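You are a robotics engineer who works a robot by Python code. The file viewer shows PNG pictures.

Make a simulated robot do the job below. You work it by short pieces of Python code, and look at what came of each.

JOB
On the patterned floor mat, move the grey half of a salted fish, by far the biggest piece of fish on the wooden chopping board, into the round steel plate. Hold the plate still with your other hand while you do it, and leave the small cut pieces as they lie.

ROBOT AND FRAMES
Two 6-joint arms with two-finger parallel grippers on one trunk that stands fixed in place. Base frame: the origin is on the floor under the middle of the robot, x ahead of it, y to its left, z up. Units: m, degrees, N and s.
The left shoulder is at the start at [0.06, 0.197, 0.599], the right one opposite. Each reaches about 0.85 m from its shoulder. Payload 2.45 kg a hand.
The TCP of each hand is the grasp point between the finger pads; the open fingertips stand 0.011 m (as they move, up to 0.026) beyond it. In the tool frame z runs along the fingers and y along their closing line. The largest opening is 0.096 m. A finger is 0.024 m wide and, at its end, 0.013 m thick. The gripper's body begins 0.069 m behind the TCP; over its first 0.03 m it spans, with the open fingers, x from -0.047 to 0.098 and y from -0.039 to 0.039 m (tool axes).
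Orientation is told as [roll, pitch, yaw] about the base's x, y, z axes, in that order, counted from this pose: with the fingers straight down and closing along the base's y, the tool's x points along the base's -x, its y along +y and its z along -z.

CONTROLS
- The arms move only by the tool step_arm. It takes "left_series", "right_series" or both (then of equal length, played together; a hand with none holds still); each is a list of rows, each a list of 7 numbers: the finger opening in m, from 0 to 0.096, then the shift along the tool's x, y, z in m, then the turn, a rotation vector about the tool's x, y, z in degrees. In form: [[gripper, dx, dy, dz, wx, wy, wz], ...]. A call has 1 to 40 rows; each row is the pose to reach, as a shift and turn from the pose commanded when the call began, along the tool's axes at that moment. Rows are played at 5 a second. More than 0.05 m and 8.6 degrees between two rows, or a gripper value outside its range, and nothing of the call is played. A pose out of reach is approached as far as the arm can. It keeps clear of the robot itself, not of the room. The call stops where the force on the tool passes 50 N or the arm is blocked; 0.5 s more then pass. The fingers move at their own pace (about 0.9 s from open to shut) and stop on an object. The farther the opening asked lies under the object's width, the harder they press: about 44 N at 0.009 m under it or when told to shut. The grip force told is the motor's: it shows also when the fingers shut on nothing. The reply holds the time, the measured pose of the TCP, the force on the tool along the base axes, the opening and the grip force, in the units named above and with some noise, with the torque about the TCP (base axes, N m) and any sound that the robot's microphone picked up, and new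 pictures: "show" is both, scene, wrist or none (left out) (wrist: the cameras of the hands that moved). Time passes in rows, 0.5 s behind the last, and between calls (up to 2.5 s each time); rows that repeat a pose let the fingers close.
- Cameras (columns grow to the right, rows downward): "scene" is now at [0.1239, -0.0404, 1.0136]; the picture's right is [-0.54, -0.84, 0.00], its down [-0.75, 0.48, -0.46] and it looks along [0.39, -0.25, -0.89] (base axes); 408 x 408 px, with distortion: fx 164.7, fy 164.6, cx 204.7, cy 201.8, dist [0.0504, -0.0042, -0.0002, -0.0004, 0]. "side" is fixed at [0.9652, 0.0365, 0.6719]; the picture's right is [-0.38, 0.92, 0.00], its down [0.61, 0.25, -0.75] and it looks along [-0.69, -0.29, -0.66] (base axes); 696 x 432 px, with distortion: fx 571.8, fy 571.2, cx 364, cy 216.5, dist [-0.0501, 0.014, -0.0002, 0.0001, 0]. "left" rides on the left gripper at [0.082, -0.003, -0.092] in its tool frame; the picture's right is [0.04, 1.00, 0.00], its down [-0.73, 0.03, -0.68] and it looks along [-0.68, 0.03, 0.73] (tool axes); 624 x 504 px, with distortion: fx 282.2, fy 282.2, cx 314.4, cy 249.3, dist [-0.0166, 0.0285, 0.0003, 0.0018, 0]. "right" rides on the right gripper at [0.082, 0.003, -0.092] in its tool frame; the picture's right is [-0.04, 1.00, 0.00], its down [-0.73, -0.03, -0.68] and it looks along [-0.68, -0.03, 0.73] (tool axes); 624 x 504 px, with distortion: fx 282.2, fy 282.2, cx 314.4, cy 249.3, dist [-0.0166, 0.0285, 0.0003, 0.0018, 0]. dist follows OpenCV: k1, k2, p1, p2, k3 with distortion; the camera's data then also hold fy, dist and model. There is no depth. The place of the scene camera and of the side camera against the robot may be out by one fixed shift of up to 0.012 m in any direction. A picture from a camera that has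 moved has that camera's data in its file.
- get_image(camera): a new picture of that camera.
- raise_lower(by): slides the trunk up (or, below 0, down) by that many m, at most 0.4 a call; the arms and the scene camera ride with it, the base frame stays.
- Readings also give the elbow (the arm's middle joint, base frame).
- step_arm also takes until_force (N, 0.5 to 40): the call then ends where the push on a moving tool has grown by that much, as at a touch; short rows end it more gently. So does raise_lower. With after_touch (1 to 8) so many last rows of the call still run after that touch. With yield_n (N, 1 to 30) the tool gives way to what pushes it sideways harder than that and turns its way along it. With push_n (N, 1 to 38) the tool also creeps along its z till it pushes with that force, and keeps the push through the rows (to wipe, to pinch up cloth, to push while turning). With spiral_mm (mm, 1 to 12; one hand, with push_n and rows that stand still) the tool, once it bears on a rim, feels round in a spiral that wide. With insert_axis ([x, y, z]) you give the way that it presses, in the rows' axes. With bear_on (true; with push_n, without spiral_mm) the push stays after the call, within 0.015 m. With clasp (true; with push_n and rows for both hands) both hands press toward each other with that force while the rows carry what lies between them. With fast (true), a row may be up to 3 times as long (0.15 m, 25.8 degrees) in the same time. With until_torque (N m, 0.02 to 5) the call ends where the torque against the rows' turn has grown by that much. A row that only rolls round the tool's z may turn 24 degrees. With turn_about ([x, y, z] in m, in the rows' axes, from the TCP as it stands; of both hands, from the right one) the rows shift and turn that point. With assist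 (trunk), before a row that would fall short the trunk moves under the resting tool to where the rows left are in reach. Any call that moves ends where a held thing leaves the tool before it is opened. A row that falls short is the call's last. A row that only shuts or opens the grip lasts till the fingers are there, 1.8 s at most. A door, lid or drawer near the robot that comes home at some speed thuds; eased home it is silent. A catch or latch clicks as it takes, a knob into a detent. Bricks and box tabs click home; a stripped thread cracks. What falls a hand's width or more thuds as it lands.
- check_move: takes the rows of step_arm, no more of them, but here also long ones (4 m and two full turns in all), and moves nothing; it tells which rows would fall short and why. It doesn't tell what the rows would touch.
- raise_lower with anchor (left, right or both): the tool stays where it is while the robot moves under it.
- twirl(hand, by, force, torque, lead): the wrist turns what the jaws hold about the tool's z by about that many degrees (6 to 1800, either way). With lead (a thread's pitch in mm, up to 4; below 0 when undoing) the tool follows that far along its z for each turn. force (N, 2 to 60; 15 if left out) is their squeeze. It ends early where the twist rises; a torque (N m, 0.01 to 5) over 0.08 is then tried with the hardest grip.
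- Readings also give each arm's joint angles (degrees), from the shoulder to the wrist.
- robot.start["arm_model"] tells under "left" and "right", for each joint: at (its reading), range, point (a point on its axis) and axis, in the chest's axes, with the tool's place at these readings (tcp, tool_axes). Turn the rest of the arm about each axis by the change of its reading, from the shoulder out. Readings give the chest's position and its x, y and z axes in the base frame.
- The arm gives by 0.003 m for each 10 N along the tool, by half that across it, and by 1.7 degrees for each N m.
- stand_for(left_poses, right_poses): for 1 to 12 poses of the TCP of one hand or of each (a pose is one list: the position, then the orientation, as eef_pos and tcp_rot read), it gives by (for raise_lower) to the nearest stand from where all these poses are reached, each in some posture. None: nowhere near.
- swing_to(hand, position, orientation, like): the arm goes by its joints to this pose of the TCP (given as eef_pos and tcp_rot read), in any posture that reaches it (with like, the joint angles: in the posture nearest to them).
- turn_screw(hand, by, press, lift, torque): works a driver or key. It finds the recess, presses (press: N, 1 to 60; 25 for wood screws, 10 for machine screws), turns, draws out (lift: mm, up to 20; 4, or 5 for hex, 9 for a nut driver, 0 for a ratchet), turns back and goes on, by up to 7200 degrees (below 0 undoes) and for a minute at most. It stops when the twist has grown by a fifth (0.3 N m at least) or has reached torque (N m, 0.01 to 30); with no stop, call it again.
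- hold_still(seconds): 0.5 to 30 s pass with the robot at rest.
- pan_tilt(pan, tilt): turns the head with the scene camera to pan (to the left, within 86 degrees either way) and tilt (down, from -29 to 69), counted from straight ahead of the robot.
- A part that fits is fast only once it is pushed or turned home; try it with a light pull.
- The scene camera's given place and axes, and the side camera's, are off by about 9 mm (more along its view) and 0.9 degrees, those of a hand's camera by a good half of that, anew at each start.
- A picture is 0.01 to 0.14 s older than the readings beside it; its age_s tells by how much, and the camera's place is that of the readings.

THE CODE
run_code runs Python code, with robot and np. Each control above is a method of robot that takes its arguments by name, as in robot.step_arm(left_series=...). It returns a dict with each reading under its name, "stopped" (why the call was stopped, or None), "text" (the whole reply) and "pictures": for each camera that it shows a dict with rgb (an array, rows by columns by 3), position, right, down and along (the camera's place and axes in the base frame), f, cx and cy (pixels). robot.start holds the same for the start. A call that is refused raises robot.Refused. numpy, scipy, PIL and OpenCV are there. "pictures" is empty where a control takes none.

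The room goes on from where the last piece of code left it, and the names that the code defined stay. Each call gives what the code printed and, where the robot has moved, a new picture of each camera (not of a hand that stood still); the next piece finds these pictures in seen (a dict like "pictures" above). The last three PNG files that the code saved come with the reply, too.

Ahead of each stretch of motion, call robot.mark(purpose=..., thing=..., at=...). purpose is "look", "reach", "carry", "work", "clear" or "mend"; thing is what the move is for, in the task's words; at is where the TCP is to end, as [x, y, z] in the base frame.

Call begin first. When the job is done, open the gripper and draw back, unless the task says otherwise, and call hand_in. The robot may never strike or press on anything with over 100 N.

Request:
begin()

```text
The code runs in /workdir/runs/start0.
clock: 0.0
left_eef_pos: [0.4831, -0.0231, 0.3075]
left_tcp_rot: [0.1, 0.1, 0.0]
left_contact_force: [0.0, -0.5, 0.6]
left_torque: [0.03, 0.0, 0.0]
left_grip_width: 0.096
left_gripper_force: 0.1
left_joint angles: [-23.4, 64.8, 0.0, 92.5, -32.8, 35.5, 52.4]
left_elbow: [0.3488, 0.1135, 0.7473]
right_eef_pos: [0.4015, -0.4056, 0.2348]
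right_tcp_rot: [0.0, 0.0, 0.0]
right_contact_force: [-0.1, -0.7, 0.1]
right_torque: [0.02, -0.01, 0.02]
right_grip_width: 0.0959
right_gripper_force: 0.1
right_joint angles: [35.5, 49.7, 0.0, 107.8, -57.8, 19.2, 19.0]
right_elbow: [0.2873, -0.4162, 0.7195]
trunk travel left (down, up): [-0.074, 0.516]
chest position: [0.0, -0.0003, 0.5982]
chest axes: [[1.0, 0.0, -0.0007], [0.0, 1.0, 0.0], [0.0007, 0.0, 1.0]]
head pan, tilt: [-32.6, 62.6]
at 0 s; pictures: scene, right, left, side
```

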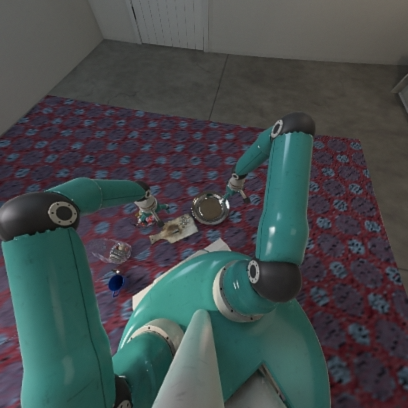

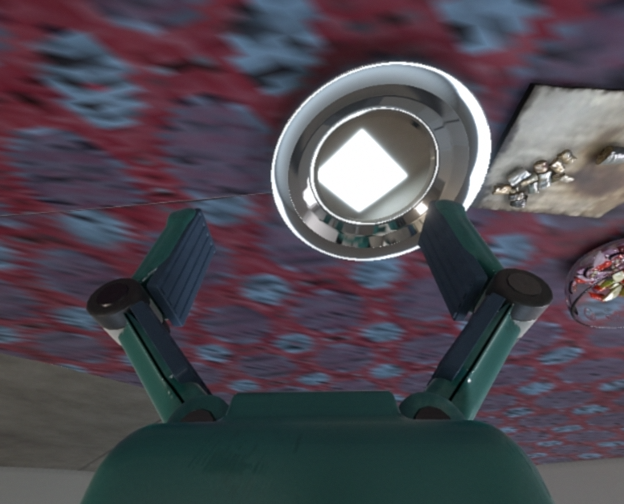

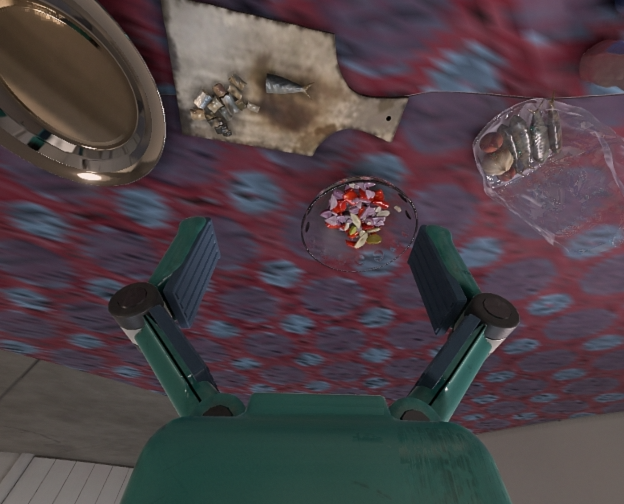

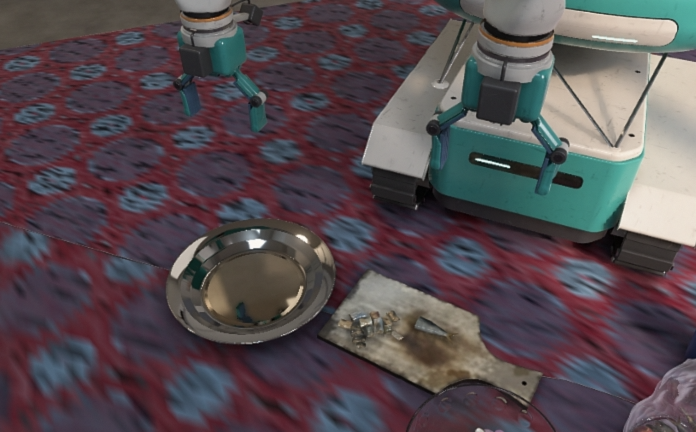

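```python
import numpy as np, cv2, os
from PIL import Image
S=robot.start
print(S.keys())
P=S['pictures']
for k,v in P.items():
    print(k,{a:(b if a!='rgb' else b.shape) for a,b in v.items()})
print(S['arm_model'])
def crop(p,box,s,name):
    im=Image.fromarray(p['rgb']).crop(box).resize(((box[2]-box[0])*s,(box[3]-box[1])*s),Image.BICUBIC); im.save(name)
crop(P['side'],(150,200,560,432),3,'a.png')
crop(P['left'],(150,0,430,180),4,'b.png')
crop(P['right'],(250,40,624,280),3,'c.png')
```

```text
dict_keys(['stopped', 'text', 'clock', 'left_eef_pos', 'left_tcp_rot', 'left_contact_force', 'left_torque', 'left_grip_width', 'left_gripper_force', 'left_joint angles', 'left_elbow', 'right_eef_pos', 'right_tcp_rot', 'right_contact_force', 'right_torque', 'right_grip_width', 'right_gripper_force', 'right_joint angles', 'right_elbow', 'trunk travel left (down, up)', 'chest position', 'chest axes', 'head pan, tilt', 'pictures', 'arm_model'])
scene {'position': array([ 0.1239, -0.0404,  1.0136]), 'right': array([-5.388e-01, -8.424e-01,  3.000e-04]), 'down': array([-0.7484,  0.4785, -0.4593]), 'along': array([ 0.3868, -0.2477, -0.8883]), 'f': 164.7, 'cx': 204.7, 'cy': 201.8, 'fy': 164.6, 'dist': array([ 0.0504, -0.0042, -0.0002, -0.0004,  0.    ]), 'model': 'radial', 'age_s': 0.045, 'rgb': (408, 408, 3)}
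right {'position': array([ 0.3213, -0.4015,  0.3271]), 'right': array([ 4.100e-02,  9.992e-01, -5.000e-04]), 'down': array([ 0.7339, -0.0297,  0.6786]), 'along': array([ 0.6781, -0.0281, -0.7345]), 'f': 282.2, 'cx': 314.4, 'cy': 249.3, 'fy': 282.2, 'dist': array([-0.0166,  0.0285,  0.0003,  0.0018,  0.    ]), 'model': 'radial', 'age_s': 0.016, 'rgb': (504, 624, 3)}
left {'position': array([ 0.4028, -0.0252,  0.4009]), 'right': array([-3.940e-02,  9.992e-01,  3.000e-04]), 'down': array([0.735 , 0.0287, 0.6775]), 'along': array([ 0.677 ,  0.0269, -0.7355]), 'f': 282.2, 'cx': 314.4, 'cy': 249.3, 'fy': 282.2, 'dist': array([-0.0166,  0.0285,  0.0003,  0.0018,  0.    ]), 'model': 'radial', 'age_s': 0.036, 'rgb': (504, 624, 3)}
side {'position': array([0.9652, 0.0365, 0.6719]), 'right': array([-0.3831,  0.9237,  0.    ]), 'down': array([ 0.6085,  0.2523, -0.7524]), 'along': array([-0.695 , -0.2882, -0.6587]), 'f': 571.8, 'cx': 364.0, 'cy': 216.5, 'fy': 571.2, 'dist': array([-0.0501,  0.014 , -0.0002,  0.0001,  0.    ]), 'model': 'radial', 'age_s': 0.038, 'rgb': (432, 696, 3)}
{'left': {'at': [-23.39, 64.77, 0.0, 92.5, -32.76, 35.52, 52.37], 'range': [[-129.0, 129.0], [-84.0, 118.0], [0.0, 0.0], [2.0, 147.0], [-164.0, 164.0], [-115.0, 115.0], [-172.0, 172.0]], 'point': [[0.0597, 0.143, -0.147], [0.0596, 0.1972, 0.0015], [0.1429, 0.178, 0.0542], [0.3513, 0.1166, 0.1489], [0.4138, 0.067, 0.0921], [0.4827, -0.0223, -0.0657], [0.4827, -0.0223, -0.1357]], 'axis': [[-0.0007, 0.3429, 0.9394], [0.3973, 0.8621, -0.3145], [0.0, 0.0, 0.0], [0.3973, 0.8621, -0.3145], [-0.3553, 0.4604, 0.8135], [0.792, 0.6106, 0.0003], [-0.0006, 0.0003, 1.0]], 'slides': [False, False, False, False, False, False, False], 'tcp': [0.4828, -0.0223, -0.2873], 'tool_axes': [[-1.0, 0.0, -0.0006], [0.0, 1.0, -0.0003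], [0.0006, -0.0003, -1.0]]}, 'right': {'at': [35.53, 49.7, 0.0, 107.82, -57.78, 19.21, 19.03], 'range': [[-129.0, 129.0], [-84.0, 118.0], [0.0, 0.0], [2.0, 147.0], [-164.0, 164.0], [-115.0, 115.0], [-172.0, 172.0]], 'point': [[0.0597, -0.1429, -0.147], [0.0596, -0.1972, 0.0015], [0.1219, -0.2613, 0.0473], [0.286, -0.414, 0.1243], [0.3411, -0.4267, 0.0444], [0.4016, -0.4058, -0.1387], [0.4017, -0.4057, -0.2087]], 'axis': [[0.0007, 0.3429, -0.9394], [0.5809, 0.7645, 0.2794], [0.0, 0.0, 0.0], [0.5809, 0.7645, 0.2794], [0.3119, 0.1081, -0.944], [-0.3263, 0.9453, 0.0004], [0.0009, 0.0007, -1.0]], 'slides': [False, False, False, False, False, False, False], 'tcp': [0.4018, -0.4056, -0.3603], 'tool_axes': [[-1.0, -0.0002, -0.0009], [-0.0002, 1.0, 0.0007], [0.0009, 0.0007, -1.0]]}}
at 0 s; pictures: a.png, b.png, c.png
```

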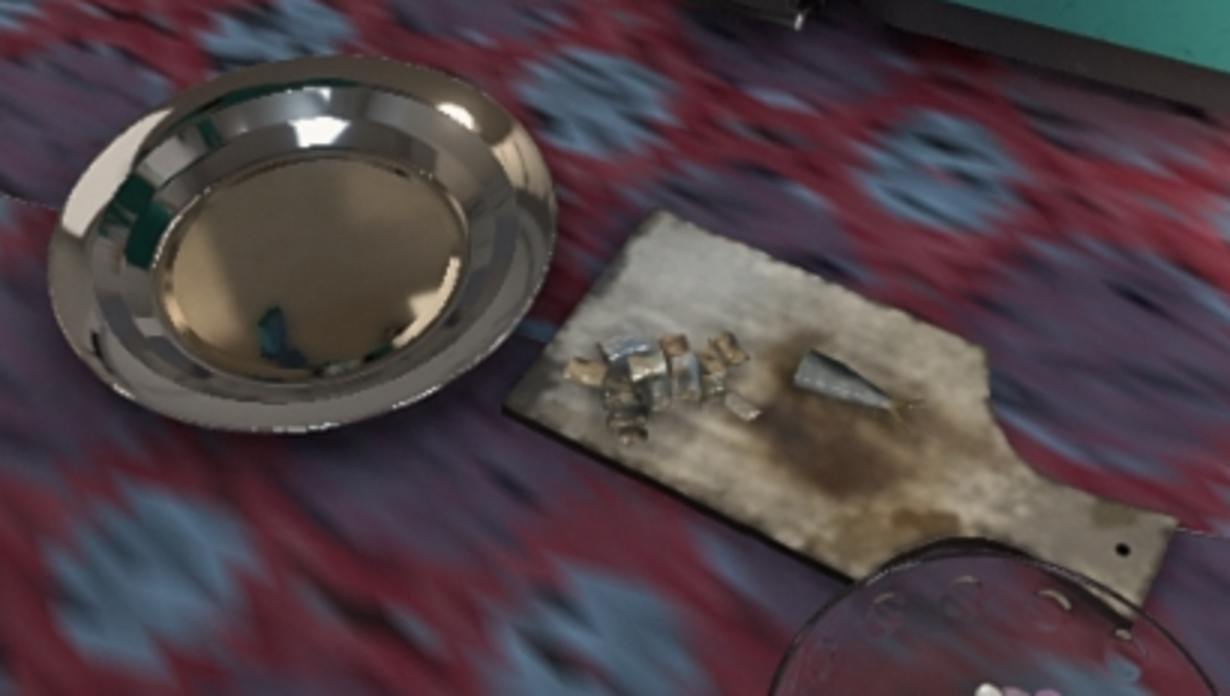

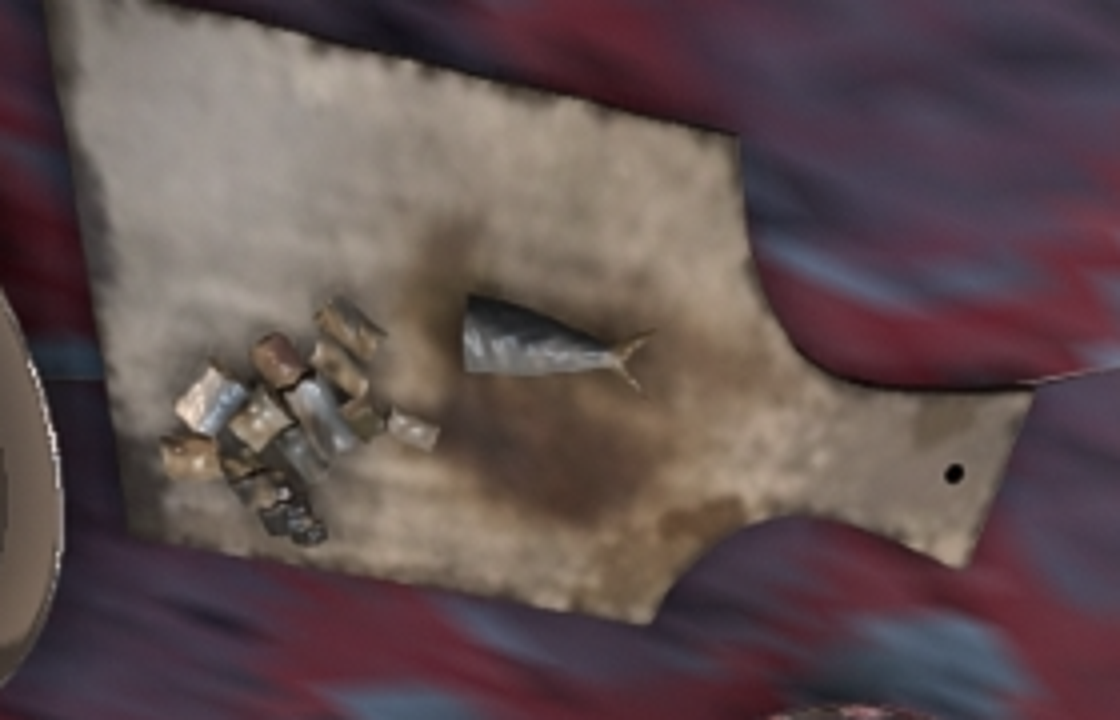

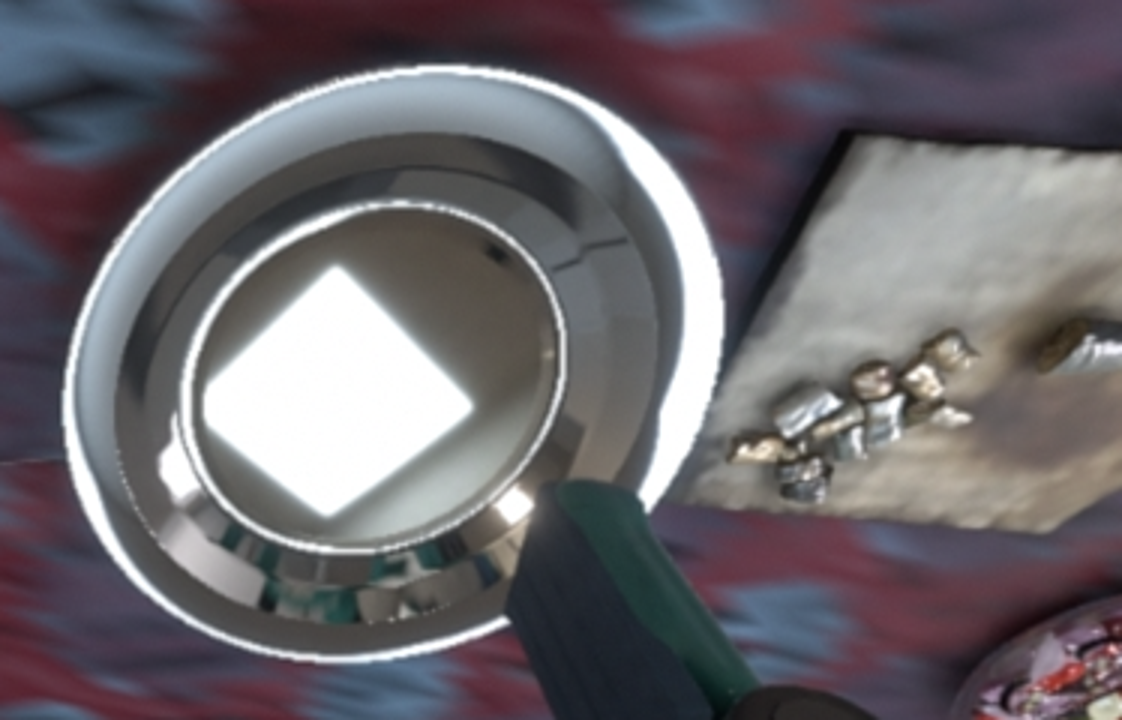

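```python
def Kd(p): return np.array([[p['f'],0,p['cx']],[0,p.get('fy',p['f']),p['cy']],[0,0,1.]]), np.array(p['dist'],float)
def Rm(p): return np.stack([p['right'],p['down'],p['along']],1)
def ray(p,u,v):
    K,d=Kd(p); x=cv2.undistortPoints(np.array([[[u,v]]],float),K,d)[0,0]
    r=Rm(p)@np.array([x[0],x[1],1]); return np.array(p['position']),r/np.linalg.norm(r)
def onz(p,u,v,z):
    o,r=ray(p,u,v); return o+r*(z-o[2])/r[2]
def proj(p,X):
    K,d=Kd(p); X=np.atleast_2d(X); Xc=(X-p['position'])@Rm(p)
    return cv2.projectPoints(Xc,np.zeros(3),np.zeros(3),K,d)[0][:,0]
def tri(obs):
    A=np.zeros((3,3));b=np.zeros(3);rs=[]
    for p,u,v in obs:
        o,r=ray(p,u,v);M=np.eye(3)-np.outer(r,r);A+=M;b+=M@o;rs.append((M,o))
    X=np.linalg.solve(A,b); return X,[round(float(np.linalg.norm(M@(X-o))),4) for M,o in rs]
np.set_printoptions(precision=4,suppress=True)
a=lambda u,v:(P['side'],150+(u+.5)/3-.5,200+(v+.5)/3-.5)
b=lambda u,v:(P['left'],150+(u+.5)/4-.5,(v+.5)/4-.5)
c=lambda u,v:(P['right'],250+(u+.5)/3-.5,40+(v+.5)/3-.5)
print('hole',tri([a(1122,549),b(954,473)]))
print('handle corner',tri([a(1177,519),b(1034,391)]))
print('corner near handle',tri([a(984,347),b(740,135)]))
print('corner far',tri([a(503,405),b(130,535),c(672,500)]),tri([b(130,535),c(672,500)]))
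print('corner near',tri([a(660,208),c(853,135)]))
print('brown piece',tri([a(675,345),b(277,358),c(873,378)]),tri([b(277,358),c(873,378)]))
print('fish tail',tri([a(893,405),b(615,358)]))
print('fish cut1',tri([a(808,351),b(470,296)]))
print('fish cut2',tri([a(795,385),b(466,371)]))
from scipy.optimize import least_squares
rim_a=[(49,270),(75,185),(170,98),(250,66),(340,55),(440,72),(520,130),(556,215),(535,295),(470,368),(390,414),(280,434),(170,418),(85,365)]
rim_c=[(64,410),(80,320),(135,215),(230,130),(330,82),(440,64),(560,88),(660,160),(722,300),(705,410),(660,495),(480,634),(330,664),(200,625),(100,530)]
def circ(obs,x0):
    def f(x):
        return [np.linalg.norm(onz(p,u,v,x[2])[:2]-x[:2])-x[3] for p,u,v in obs]
    r=least_squares(f,x0); return r.x,np.std(r.fun)
print(circ([a(*q) for q in rim_a]+[c(*q) for q in rim_c],[.5,-.3,.03,.12]))
in_a=[(155,275),(185,205),(250,165),(330,148),(410,163),(466,225),(450,310),(380,365),(290,383),(200,355)]
in_c=[(186,410),(215,315),(290,238),(400,203),(500,235),(562,340),(530,460),(440,535),(340,552),(240,515)]
print(circ([a(*q) for q in in_a]+[c(*q) for q in in_c],[.5,-.3,.03,.12]))
mid_a=[(92,265),(130,175),(230,100),(330,84),(430,105),(510,200),(490,300),(400,380),(290,405),(170,380)]
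mid_c=[(116,410),(150,290),(260,185),(420,132),(560,170),(657,310),(630,460),(480,590),(340,624),(200,580)]
print(circ([a(*q) for q in mid_a]+[c(*q) for q in mid_c],[.5,-.3,.03,.12]))
crop(P['left'],(0,0,200,200),5,'b.png')
crop(P['scene'],(90,160,260,300),6,'a.png')
```

```text
hole (array([0.5147, 0.0696, 0.0375]), [0.0001, 0.0001])
handle corner (array([0.4911, 0.0884, 0.0375]), [0.0004, 0.0004])
corner near handle (array([ 0.4351, -0.0075,  0.0442]), [0.0038, 0.0038])
corner far (array([ 0.5422, -0.2028,  0.0229]), [0.0086, 0.0103, 0.0058]) (array([ 0.5486, -0.198 ,  0.0115]), [0.0046, 0.0046])
corner near (array([ 0.3962, -0.1939,  0.0234]), [0.0041, 0.0041])
brown piece (array([ 0.4855, -0.1439,  0.0265]), [0.0088, 0.0118, 0.0069]) (array([ 0.4932, -0.1386,  0.0104]), [0.0042, 0.0042])
fish tail (array([ 0.4854, -0.0376,  0.0463]), [0.0032, 0.0032])
fish cut1 (array([ 0.4719, -0.0798,  0.0472]), [0.0059, 0.0059])
fish cut2 (array([ 0.4907, -0.0811,  0.0446]), [0.0043, 0.0043])
(array([ 0.4892, -0.3407,  0.0445,  0.1222]), np.float64(0.0045867502730033245))
(array([ 0.4881, -0.3401,  0.0202,  0.0767]), np.float64(0.003578487175211497))
(array([ 0.4881, -0.3413,  0.0397,  0.1033]), np.float64(0.004472661502336292))
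at 0 s; pictures: b.png, a.png
```

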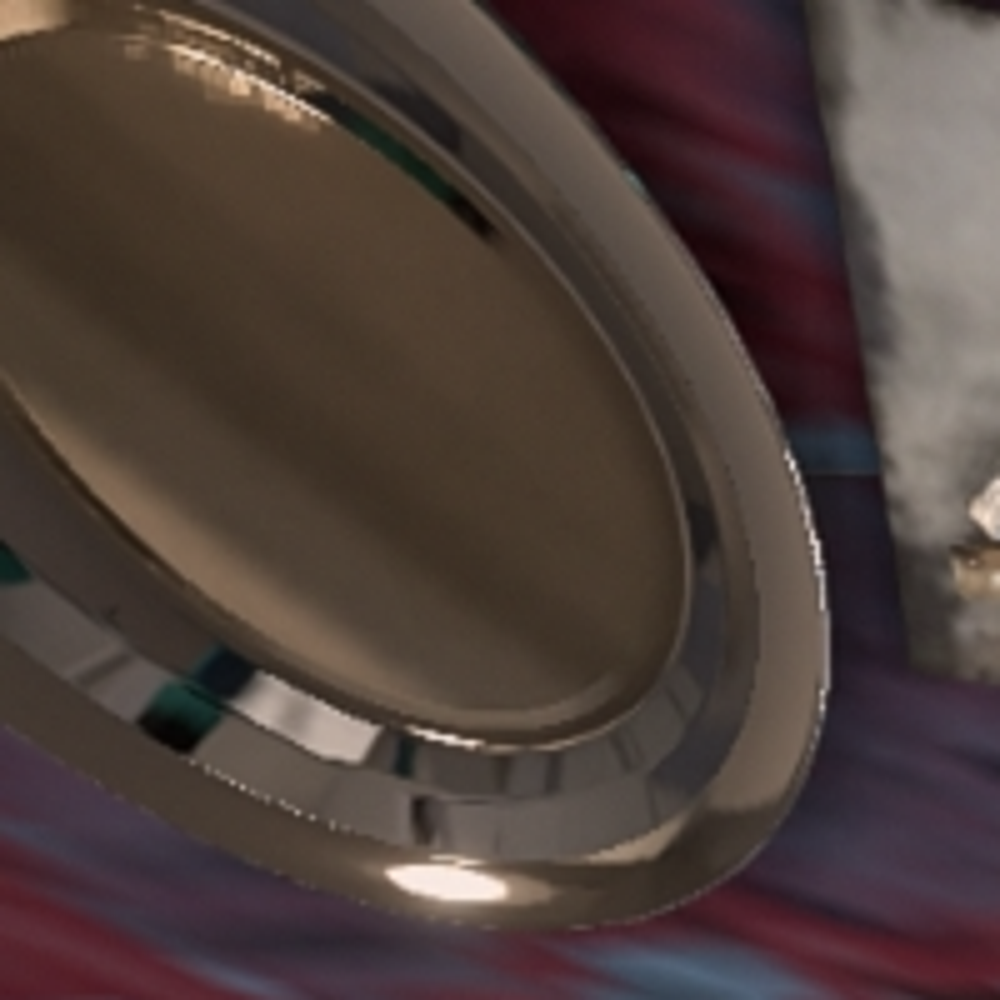

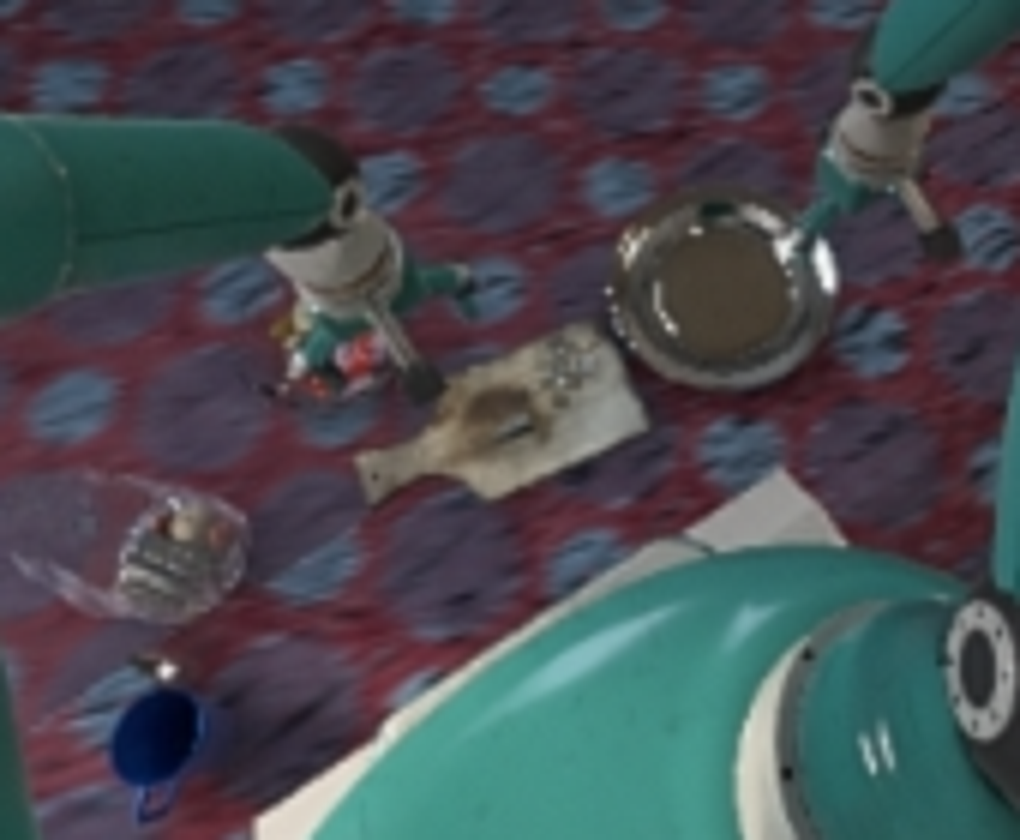

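```python
def ortho(p,z,x0=0.2,x1=0.9,y0=-0.75,y1=0.4,res=0.002):
    xs=np.arange(x0,x1,res);ys=np.arange(y0,y1,res)
    X,Y=np.meshgrid(xs,ys,indexing='ij');W=np.stack([X.ravel(),Y.ravel(),np.full(X.size,z)],1)
    uv=proj(p,W).reshape(X.shape+(2,)).astype(np.float32)
    return cv2.remap(p['rgb'],uv[...,0],uv[...,1],cv2.INTER_CUBIC)
O={k:ortho(P[k],0.003) for k in P}
Image.fromarray(np.vstack([np.hstack([O['scene'],O['side']]),np.hstack([O['left'],O['right']])])).save('a.png')
print(robot.stand_for(left_poses=[[0.49,-0.07,0.03,0,0,-85],[0.49,-0.33,0.03,0,0,-85]],right_poses=[[0.46,-0.45,0.04,0,0,0]]))
print(robot.stand_for(left_poses=[[0.49,-0.07,0.03,0,0,95],[0.49,-0.33,0.03,0,0,95]],right_poses=[[0.46,-0.45,0.04,0,0,0]]))
```

```text
{'stopped': None, 'text': 'by: None', 'by': None, 'pictures': {}}
{'stopped': None, 'text': 'by: None', 'by': None, 'pictures': {}}
at 0 s; pictures: scene, side, a.png
```

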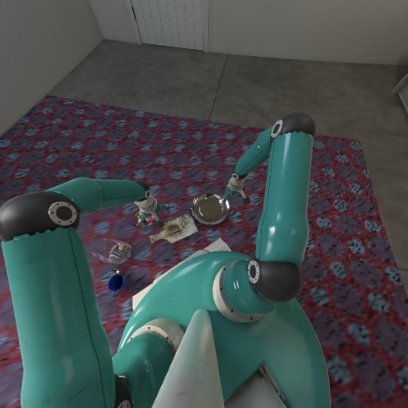

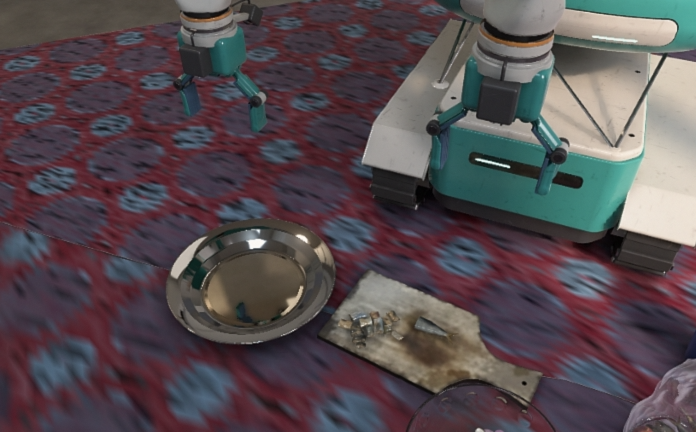

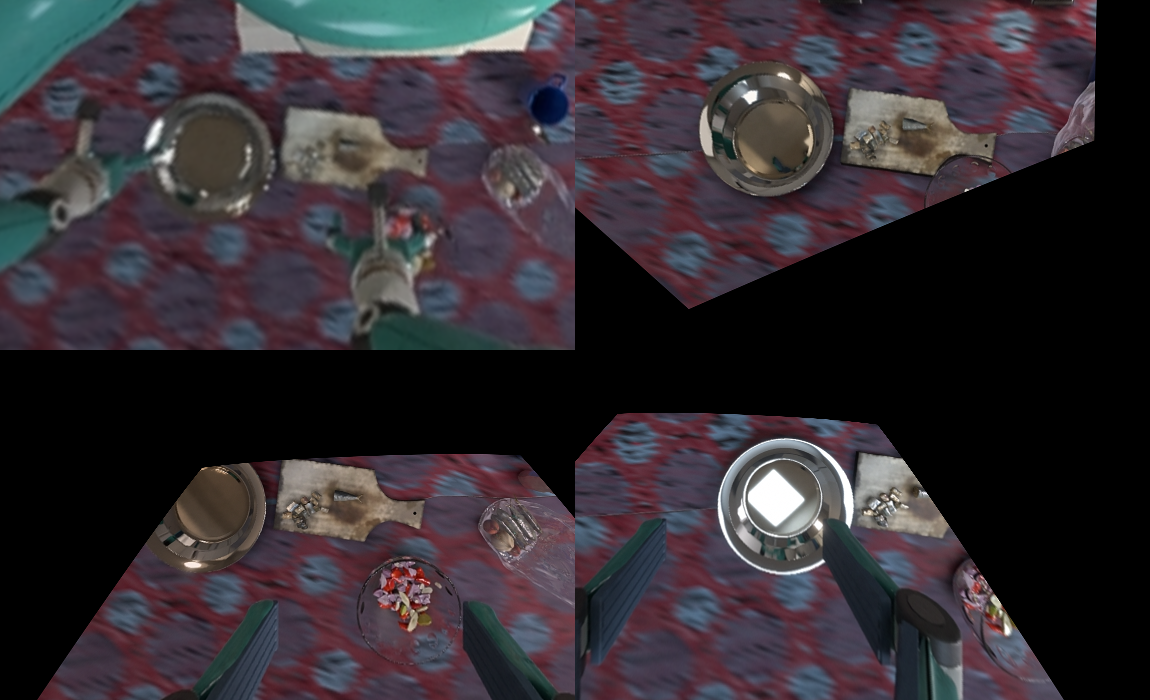

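```python
from scipy.spatial.transform import Rotation as Rot
# average several stills for less grain
def avg(cam,n=4):
    ims=[robot.get_image(camera=cam)['pictures'][cam] for _ in range(n)]
    p=dict(ims[0]); p['rgb']=np.mean([i['rgb'].astype(float) for i in ims],0).round().astype(np.uint8)
    for k in ['position','right','down','along']: p[k]=np.mean([i[k] for i in ims],0)
    return p
P0={k:avg(k) for k in P}
for k in P0: print(k,P0[k]['position'],P0[k]['along'])
x0,y0,res=0.2,-0.75,0.002
O={k:ortho(P0[k],0.003) for k in P0}
mask={}
for k in O:
    m=(O[k].sum(2)>0).astype(np.uint8)
    cv2.circle(m,(205,148),85,0,-1); cv2.rectangle(m,(260,85),(432,195),0,-1); cv2.circle(m,(405,235),85,0,-1); cv2.rectangle(m,(470,60),(575,260),0,-1)
    if k=='scene':
        cv2.fillPoly(m,[np.array([(0,0),(140,0),(105,100),(150,150),(100,225),(0,290)]),np.array([(230,0),(575,0),(575,62),(230,62)]),np.array([(320,200),(450,180),(575,350),(330,350)])],0)
    if k=='left': cv2.fillPoly(m,[np.array([(250,245),(285,245),(285,350),(180,350)]),np.array([(458,245),(495,245),(560,350),(458,350)])],0)
    if k=='right': cv2.fillPoly(m,[np.array([(60,163),(97,163),(97,215),(10,350),(0,350),(0,225)]),np.array([(243,163),(280,163),(390,270),(400,350),(315,350),(243,210)])],0)
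    if k=='side': m[:10]=0
    mask[k]=m
def feat(im,s=1.5):
    f=cv2.GaussianBlur(im.astype(np.float32),(0,0),s)+8
    return np.log(f[...,0])-0.5*np.log(f[...,1])-0.5*np.log(f[...,2])
F={k:feat(O[k]) for k in O}
M=[];h=18;sr=16
names=list(O)
for i,k1 in enumerate(names):
  for k2 in names[i+1:]:
    n=0
    for r in range(h+sr,350-h-sr,14):
      for cc in range(h+sr,575-h-sr,14):
        if mask[k1][r-h:r+h+1,cc-h:cc+h+1].min()==0: continue
        R=cv2.matchTemplate(F[k2][r-h-sr:r+h+sr+1,cc-h-sr:cc+h+sr+1],F[k1][r-h:r+h+1,cc-h:cc+h+1],cv2.TM_CCOEFF_NORMED)
        _,mx,_,(u,v)=cv2.minMaxLoc(R)
        if mx<0.88 or u in(0,2*sr) or v in(0,2*sr): continue
        r2,c2=r+v-sr,cc+u-sr
        if mask[k2][r2-h:r2+h+1,c2-h:c2+h+1].min()==0: continue
        du=0.5*(R[v,u-1]-R[v,u+1])/(R[v,u-1]-2*mx+R[v,u+1]);dv=0.5*(R[v-1,u]-R[v+1,u])/(R[v-1,u]-2*mx+R[v+1,u])
        M.append((k1,proj(P0[k1],[x0+r*res,y0+cc*res,0.003])[0],k2,proj(P0[k2],[x0+(r2+dv)*res,y0+(c2+du)*res,0.003])[0]));n+=1
    print(k1,k2,n)
crop(P0['left'],(90,190,540,430),3,'a.png')
crop(P0['right'],(70,180,570,430),3,'b.png')
im=Image.new('RGB',(1500,700));im.paste(Image.fromarray(P0['side']['rgb']).crop((160,10,290,150)).resize((650,700),Image.BICUBIC),(0,0));im.paste(Image.fromarray(P0['side']['rgb']).crop((410,70,580,210)).resize((850,700),Image.BICUBIC),(650,0));im.save('c.png')
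```

```text
scene [ 0.1239 -0.0404  1.0136] [ 0.3868 -0.2477 -0.8883]
right [ 0.3213 -0.4015  0.3271] [ 0.6781 -0.0281 -0.7345]
left [ 0.4028 -0.0252  0.4009] [ 0.677   0.0269 -0.7355]
side [0.9652 0.0365 0.6719] [-0.695  -0.2882 -0.6587]
scene right 58
scene left 31
scene side 6
right left 32
right side 33
left side 8
at 0 s; pictures: a.png, b.png, c.png
```

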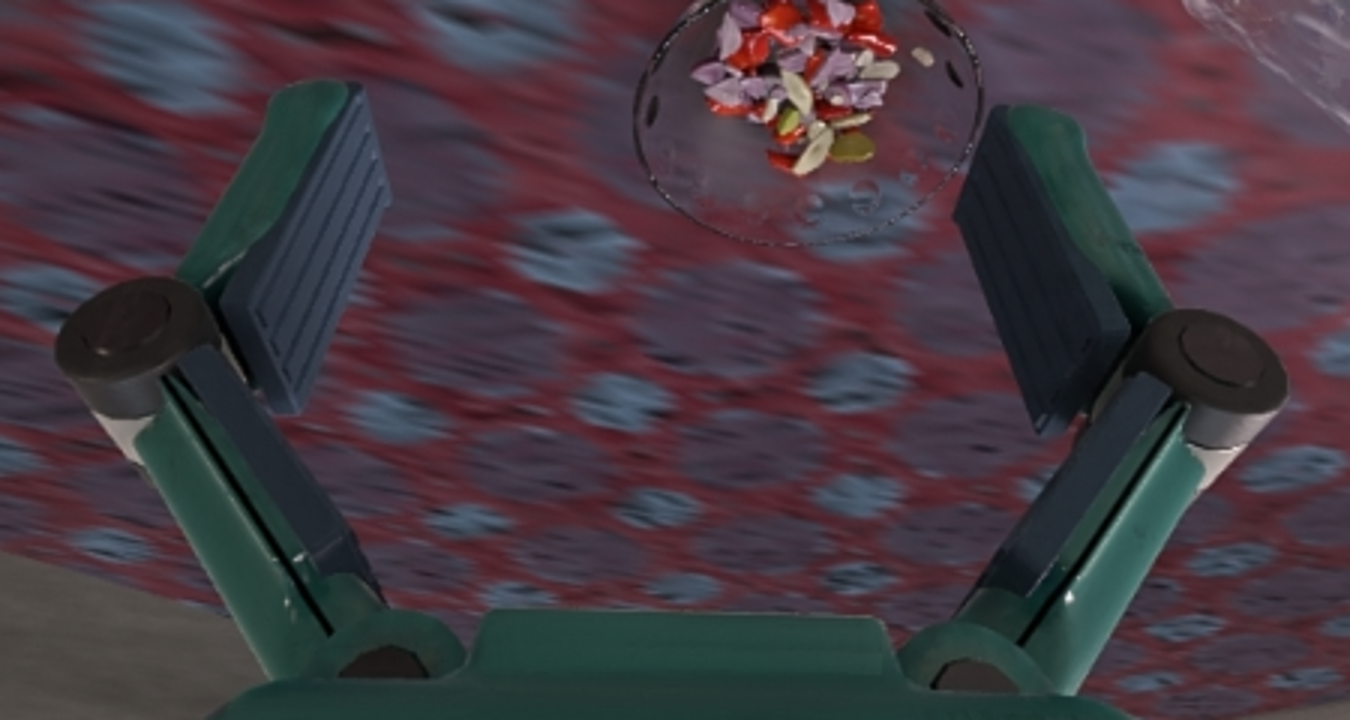

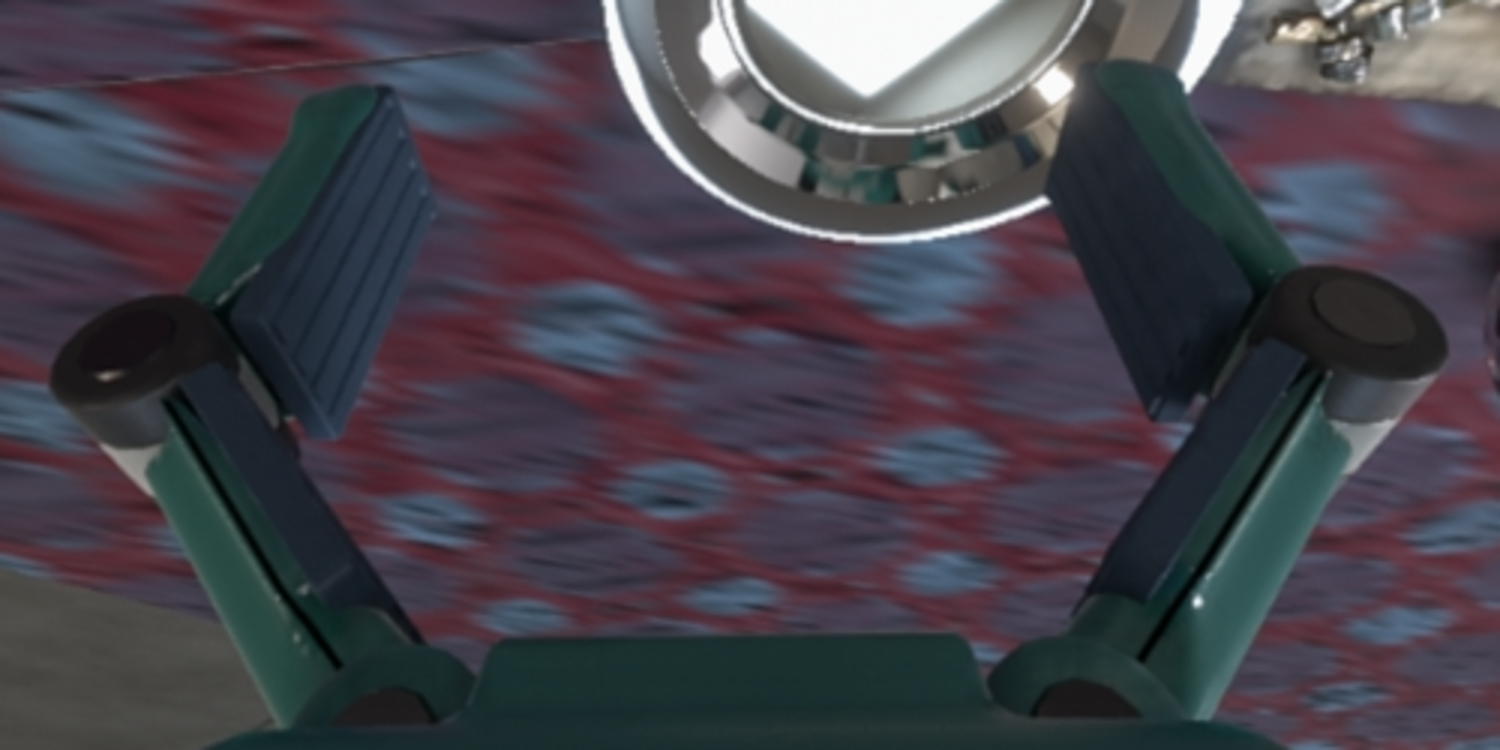

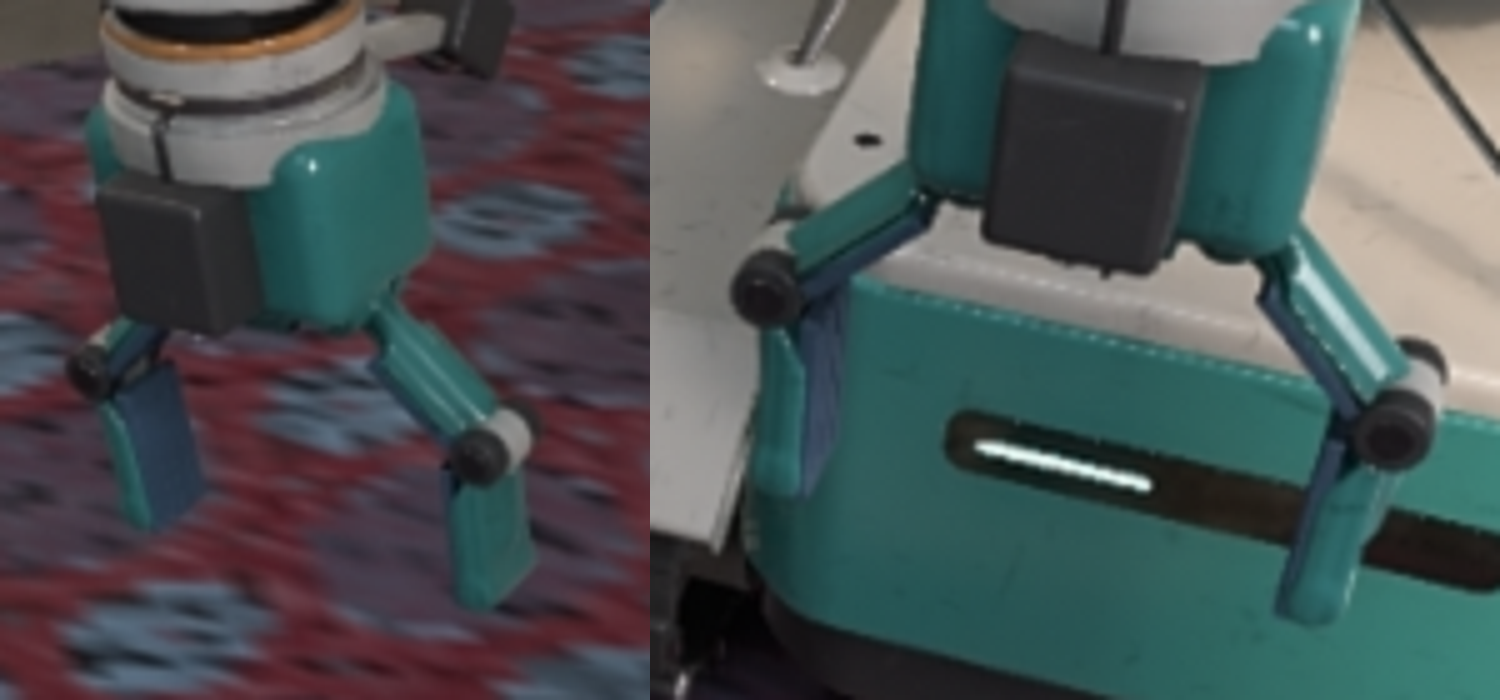

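```python
R0=np.diag([-1.,1,-1])
def rpy2R(r): return Rot.from_euler('xyz',r,degrees=True).as_matrix()@R0
def R2rpy(R): return Rot.from_matrix(R@R0).as_euler('xyz',degrees=True)
def corr(p,e):
    q=dict(p);R=Rot.from_matrix(Rm(p)).as_matrix();q['position']=p['position']+R@e[:3];R=R@Rot.from_rotvec(e[3:6]).as_matrix()
    q['right'],q['down'],q['along']=R.T;return q
cp=lambda ox,oy,s:(lambda u,v:np.array([ox+(u+.5)/s-.5,oy+(v+.5)/s-.5]))
L_=cp(90,190,3);R_=cp(70,180,3);S1=cp(160,10,5);S2=cp(410-130,70,5)
# name,sx,sy
FO=[('left','left','tip',1,-1,L_(363,84)),('left','left','tip',-1,-1,L_(392,202)),('left','left','tip',1,1,L_(997,104)),('left','left','tip',-1,1,L_(952,217)),
('left','left','base',-1,-1,L_(299,414)),('left','left','base',-1,1,L_(1037,434)),('left','left','kn',1,-1,L_(124,318)),('left','left','kn',1,1,L_(1222,352)),('left','left','nub',1,-1,L_(490,609)),('left','left','nub',1,1,L_(880,619)),
('right','right','tip',1,-1,R_(393,87)),('right','right','tip',-1,-1,R_(440,207)),('right','right','tip',1,1,R_(1090,63)),('right','right','tip',-1,1,R_(1045,185)),
('right','right','base',-1,-1,R_(335,437)),('right','right','base',-1,1,R_(1150,419)),('right','right','kn',1,-1,R_(127,338)),('right','right','kn',1,1,R_(1364,311)),('right','right','nub',1,-1,R_(499,640)),('right','right','nub',1,1,R_(960,633)),
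('side','right','kn',-1,-1,S1(89,373)),('side','right','kn',-1,1,S1(478,460)),('side','left','kn',-1,-1,S2(762,291)),('side','left','kn',-1,1,S2(1391,437)),
('side','right','tip',-1,-1,S1(155,531)),('side','right','tip',1,-1,S1(207,492)),('side','left','tip',-1,-1,S2(803,497))]
T0={h:(np.array(S[h+'_eef_pos']),rpy2R(S[h+'_tcp_rot'])) for h in('left','right')}
for h in T0: print(h,T0[h][1].T@(P0[h]['position']-T0[h][0]),T0[h][1].T@P0[h]['along'])
A_=cp(150,200,3);B_=cp(150,0,4);C_=cp(250,40,3)
PT={'hole':[('side',A_(1122,549)),('left',B_(954,473))],'hc':[('side',A_(1177,519)),('left',B_(1034,391))],'cnh':[('side',A_(984,347)),('left',B_(740,137))],
'cf':[('side',A_(503,405)),('left',B_(130,535)),('right',C_(672,500))],'cn':[('side',A_(660,208)),('right',C_(855,135))],
'brown':[('side',A_(675,345)),('left',B_(277,358)),('right',C_(873,378))],'tail':[('side',A_(893,405)),('left',B_(615,358))],'cut1':[('side',A_(808,351)),('left',B_(470,296))],'cut2':[('side',A_(795,385)),('left',B_(466,371))]}
cams=['scene','side','left','right']
def unpack(x):
    E={k:x[6*i:6*i+6] for i,k in enumerate(cams)}
    G={'tip':x[24:27],'base':x[27:30],'kn':x[30:33],'nub':x[33:36]};return E,G,x[36]
def resid(x):
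    E,G,zm=unpack(x);Q={k:corr(P0[k],E[k]) for k in cams};r=[]
    for k in cams:
        s=(0.004,0.004,0.006,.006,.006,.006) if k in('left','right') else (0.009,0.009,0.012,.011,.011,.011)
        r+=list(E[k]/s)
    r+=list((G['tip']-[0.0115,0.048,0.011])/[0.001,0.0005,0.001]);r+=list((G['base'][:2]-[0.0115,0.048])/[0.001,0.0005]);r.append((zm-0.003)/0.003)
    for cam,h,n,sx,sy,uv in FO:
        r+=list((proj(Q[cam],T0[h][0]+T0[h][1]@(G[n]*[sx,sy,1]))[0]-uv)/1.0)
    for k1,u1,k2,u2 in M:
        r+=list((onz(Q[k1],*u1,zm)-onz(Q[k2],*u2,zm))[:2]/0.002)
    for n,ob in PT.items():
        X,_=tri([(Q[k],*uv) for k,uv in ob])
        for k,uv in ob: r+=list((proj(Q[k],X)[0]-uv)/1.0)
    return np.array(r)
x=np.r_[np.zeros(24),0.012,0.048,0.011,0.012,0.048,-0.03,0.015,0.06,-0.035,0.03,0.015,-0.07,0.003]
sol=least_squares(resid,x,loss='soft_l1',x_scale=0.01);E,G,zm=unpack(sol.x)
print(E,G,zm,np.std(sol.fun));print(np.sqrt(np.diag(np.linalg.inv(sol.jac.T@sol.jac))))
print(sol.fun[30:30+2*len(FO)].round(1))
Q={k:corr(P0[k],E[k]) for k in cams}
for n,ob in PT.items(): print(n,tri([(Q[k],*uv) for k,uv in ob]))
D_=cp(0,0,5)
rim_l=[(475,0),(600,130),(700,280),(790,455),(830,640),(800,790),(700,895),(550,930),(350,895),(150,810),(0,722)]
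in_l=[(330,80),(480,185),(600,335),(680,500),(685,640),(620,725),(500,750),(350,710),(170,580),(30,420)]
mid_l=[(200,770),(330,825),(480,862),(650,830),(745,700),(755,570),(720,440)]
for A,C,Lf in((rim_a,rim_c,rim_l),(mid_a,mid_c,mid_l),(in_a,in_c,in_l)):
    print(circ([(Q['side'],*A_(*q)) for q in A]+[(Q['right'],*C_(*q)) for q in C]+[(Q['left'],*D_(*q)) for q in Lf],[.5,-.3,.03,.12]))
```

```text
left [ 0.0805 -0.0019 -0.0933] [-0.6783  0.0256  0.7344]
right [ 0.0802  0.0041 -0.0923] [-0.6781 -0.0281  0.7345]
{'scene': array([ 0.0164, -0.0052,  0.0111, -0.0067, -0.0019,  0.0118]), 'side': array([-0.0002,  0.0123,  0.0143, -0.0102,  0.003 ,  0.0007]), 'left': array([-0.0009, -0.0063, -0.0054,  0.0057, -0.0046, -0.005 ]), 'right': array([-0.0014,  0.0001,  0.0043,  0.005 ,  0.0035, -0.0015])} {'tip': array([0.0118, 0.048 , 0.0104]), 'base': array([ 0.0101,  0.0485, -0.0325]), 'kn': array([ 0.0119,  0.0616, -0.0349]), 'nub': array([ 0.0206,  0.0148, -0.0677])} -0.001021833079867949 0.8123961828647128
[0.009  0.0072 0.005  0.0062 0.0075 0.0034 0.0024 0.0018 0.0025 0.0022
 0.003  0.0021 0.0003 0.001  0.0013 0.0033 0.0016 0.0019 0.0003 0.0009
 0.0013 0.003  0.0023 0.0018 0.0003 0.0004 0.0012 0.0014 0.0007 0.0016
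 0.001  0.0007 0.0015 0.0034 0.0009 0.0018 0.0018]
[-0.1 -0.5 -0.2 -2.1 -0.6  0.6  0.8 -0.6  1.  -0.5  0.3  0.2  0.5  0.
  0.3  0.4 -0.2  0.2 -1.2  0.3 -0.3 -0.8 -0.7  0.3 -2.9 -0.4  0.1  1.8
  1.3  0.1  0.7  0.4  0.2  0.7  0.1 -0.4 -0.4 -0.3  0.1 -0.1 -0.5  0.7
 -0.4  0.6 -0.6  1.   0.1 -0.2  1.  -0.6  0.2 -0.8  0.4 -0.5]
hole (array([0.5129, 0.0732, 0.0075]), [0.0001, 0.0001])
hc (array([0.488 , 0.0931, 0.0061]), [0.0002, 0.0002])
cnh (array([ 0.428 , -0.0071,  0.0077]), [0.0016, 0.0016])
cf (array([ 0.5439, -0.2031,  0.01  ]), [0.0029, 0.0016, 0.0035])
cn (array([ 0.4022, -0.1862,  0.005 ]), [0.0013, 0.0013])
brown (array([ 0.4865, -0.1434,  0.0124]), [0.0001, 0.0002, 0.0001])
tail (array([ 0.482 , -0.0388,  0.0141]), [0.0004, 0.0004])
cut1 (array([ 0.4674, -0.0832,  0.0143]), [0.0008, 0.0008])
cut2 (array([ 0.4875, -0.0844,  0.0133]), [0.0008, 0.0008])
(array([ 0.4968, -0.3359,  0.0264,  0.124 ]), np.float64(0.0008762526409772894))
(array([ 0.4961, -0.3361,  0.0215,  0.1049]), np.float64(0.0014126754957887089))
(array([ 0.4964, -0.3343,  0.0008,  0.0778]), np.float64(0.0018109808004780974))
at 0 s; pictures: none, as the robot has not moved
```

```python
AM=S['arm_model']
def fk(h,q,cz,pts=False):
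    m=AM[h];R=np.eye(3);t=np.zeros(3);out=[]
    for i in range(7):
        p=np.array(m['point'][i]);ax=np.array(m['axis'][i]);out.append(R@p+t+[0,0,cz])
        if np.linalg.norm(ax)==0: continue
        Ri=Rot.from_rotvec(ax/np.linalg.norm(ax)*np.radians(q[i]-m['at'][i])).as_matrix()
        t=t+R@(p-Ri@p);R=R@Ri
    pos=R@np.array(m['tcp'])+t+[0,0,cz];Rt=R@np.array(m['tool_axes']).T
    return (pos,Rt,np.array(out)) if pts else (pos,Rt)
idx=[0,1,3,4,5,6]
def ik(h,pos,R,cz,q0):
    rg=np.array(AM[h]['range'])[idx]
    def f(x):
        q=np.zeros(7);q[idx]=x;p,Rt=fk(h,q,cz);return np.r_[p-pos,0.2*Rot.from_matrix(Rt@R.T).as_rotvec()]
    s=least_squares(f,np.clip(np.array(q0)[idx],rg[:,0]+.01,rg[:,1]-.01),bounds=(rg[:,0],rg[:,1]),max_nfev=60)
    q=np.zeros(7);q[idx]=s.x;return q,np.linalg.norm(s.fun)
def Rleft(az,tilt):
    # fingers lean toward azimuth az by tilt, camera on the upper side
    d=np.array([np.cos(np.radians(az)),np.sin(np.radians(az)),0]);t=np.radians(tilt)
    z=d*np.sin(t)+[0,0,-np.cos(t)];x=d*np.cos(t)+[0,0,np.sin(t)];return np.stack([x,np.cross(z,x),z],1)
qL=S['left_joint angles'];qR=S['right_joint angles']
for cz in(0.53,):
  for tilt in(0,15,25,35):
    q,e=ik('left',[0.478,-0.07,0.035],Rleft(-85,tilt),cz,np.array(qL)+[0,0,0,0,0,0,90]);print('grasp',cz,tilt,q.round(0),round(e,4))
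  for pos in([0.497,-0.336],[0.48,-0.315],[0.472,-0.305]):
   for az in(-85,-70,-52):
    for tilt in(20,25,30,35,40):
      R=Rleft(az,tilt);q2,e=ik('left',np.r_[pos,0.008]-0.02*R[:,2],R,cz,q);print('place',pos,az,tilt,q2.round(0),round(e,4))
```

```text
grasp 0.53 0 [-21.  99.   0.  62. -38.  31. 151.] 0.0
grasp 0.53 15 [-14.  95.   0.  72. -23.  13. 131.] 0.0
grasp 0.53 25 [ -9.  94.   0.  81. -68.  -4. 172.] 0.0153
grasp 0.53 35 [ -4.  95.   0.  81. -73. -14. 172.] 0.016
place [0.497, -0.336] -85 20 [-37. 118.   0.  27.  -2.  26. 133.] 0.0563
place [0.497, -0.336] -85 25 [-35. 118.   0.  28.   6.  23. 125.] 0.0501
place [0.497, -0.336] -85 30 [-34. 118.   0.  29.  17.  20. 114.] 0.0453
place [0.497, -0.336] -85 35 [-36. 117.   0.  41. -40.  -2. 172.] 0.063
place [0.497, -0.336] -85 40 [-34. 117.   0.  42. -41.  -7. 172.] 0.0619
place [0.497, -0.336] -70 20 [-38. 118.   0.  28. -11.  23. 156.] 0.0503
place [0.497, -0.336] -70 25 [-37. 118.   0.  30.  -6.  18. 151.] 0.0426
place [0.497, -0.336] -70 30 [-36. 118.   0.  32.   3.  14. 141.] 0.0362
place [0.497, -0.336] -70 35 [-35. 118.   0.  34.  23.  10. 121.] 0.0315
place [0.497, -0.336] -70 40 [-36. 118.   0.  39. -27.  -3. 172.] 0.0358
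place [0.497, -0.336] -52 20 [-38. 118.   0.  28. -12.  22. 172.] 0.0513
place [0.497, -0.336] -52 25 [-38. 118.   0.  30. -12.  17. 172.] 0.0431
place [0.497, -0.336] -52 30 [-37. 118.   0.  33. -12.  11. 172.] 0.0363
place [0.497, -0.336] -52 35 [-37. 118.   0.  35. -12.   5. 172.] 0.0314
place [0.497, -0.336] -52 40 [-38. 118.   0.  39.  43.  -6. 118.] 0.0249
place [0.48, -0.315] -85 20 [-36. 118.   0.  28.  -2.  27. 133.] 0.0373
place [0.48, -0.315] -85 25 [-34. 118.   0.  29.   6.  24. 124.] 0.031
place [0.48, -0.315] -85 30 [-33. 118.   0.  31.  17.  21. 112.] 0.0263
place [0.48, -0.315] -85 35 [-34. 114.   0.  48. -42.  -4. 172.] 0.0509
place [0.48, -0.315] -85 40 [-32. 115.   0.  49. -44. -11. 172.] 0.05
place [0.48, -0.315] -70 20 [-38. 118.   0.  29. -11.  24. 156.] 0.0311
place [0.48, -0.315] -70 25 [-37. 118.   0.  31.  -6.  19. 150.] 0.0232
place [0.48, -0.315] -70 30 [-35. 118.   0.  33.   4.  14. 139.] 0.0167
place [0.48, -0.315] -70 35 [-34. 118.   0.  36.  27.  10. 116.] 0.0122
place [0.48, -0.315] -70 40 [-34. 117.   0.  43. -29.  -6. 172.] 0.0228
place [0.48, -0.315] -52 20 [-38. 118.   0.  29. -12.  23. 172.] 0.0343
place [0.48, -0.315] -52 25 [-37. 118.   0.  32. -12.  17. 172.] 0.0269
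place [0.48, -0.315] -52 30 [-37. 118.   0.  35. -13.  11. 172.] 0.0214
place [0.48, -0.315] -52 35 [-38. 118.   0.  39.  99.  -6.  62.] 0.0086
place [0.48, -0.315] -52 40 [-38. 118.   0.  43.  29.  -8. 131.] 0.0066
place [0.472, -0.305] -85 20 [-36. 118.   0.  28.  -2.  28. 132.] 0.0284
place [0.472, -0.305] -85 25 [-34. 118.   0.  30.   6.  25. 123.] 0.0222
place [0.472, -0.305] -85 30 [-32. 118.   0.  31.  18.  22. 111.] 0.0174
place [0.472, -0.305] -85 35 [-33. 113.   0.  51. -43.  -6. 172.] 0.0456
place [0.472, -0.305] -85 40 [-31. 113.   0.  53. -45. -12. 172.] 0.0447
place [0.472, -0.305] -70 20 [-38. 118.   0.  30. -11.  25. 156.] 0.0222
place [0.472, -0.305] -70 25 [-36. 118.   0.  32.  -6.  20. 150.] 0.0142
place [0.472, -0.305] -70 30 [-35. 118.   0.  34.   5.  14. 139.] 0.0077
place [0.472, -0.305] -70 35 [-35. 116.   0.  45. -28.  -1. 172.] 0.0193
place [0.472, -0.305] -70 40 [-33. 116.   0.  48. -30.  -8. 172.] 0.0181
place [0.472, -0.305] -52 20 [-37. 118.   0.  30. -12.  24. 172.] 0.0275
place [0.472, -0.305] -52 25 [-37. 118.   0.  33. -12.  18. 172.] 0.0213
place [0.472, -0.305] -52 30 [-36. 118.   0.  36. -13.  11. 172.] 0.0178
place [0.472, -0.305] -52 35 [-38. 118.   0.  41.  88.  -6.  74.] 0.0
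place [0.472, -0.305] -52 40 [-37. 117.   0.  46.  23. -10. 137.] 0.0
at 0 s; pictures: none, as the robot has not moved
```

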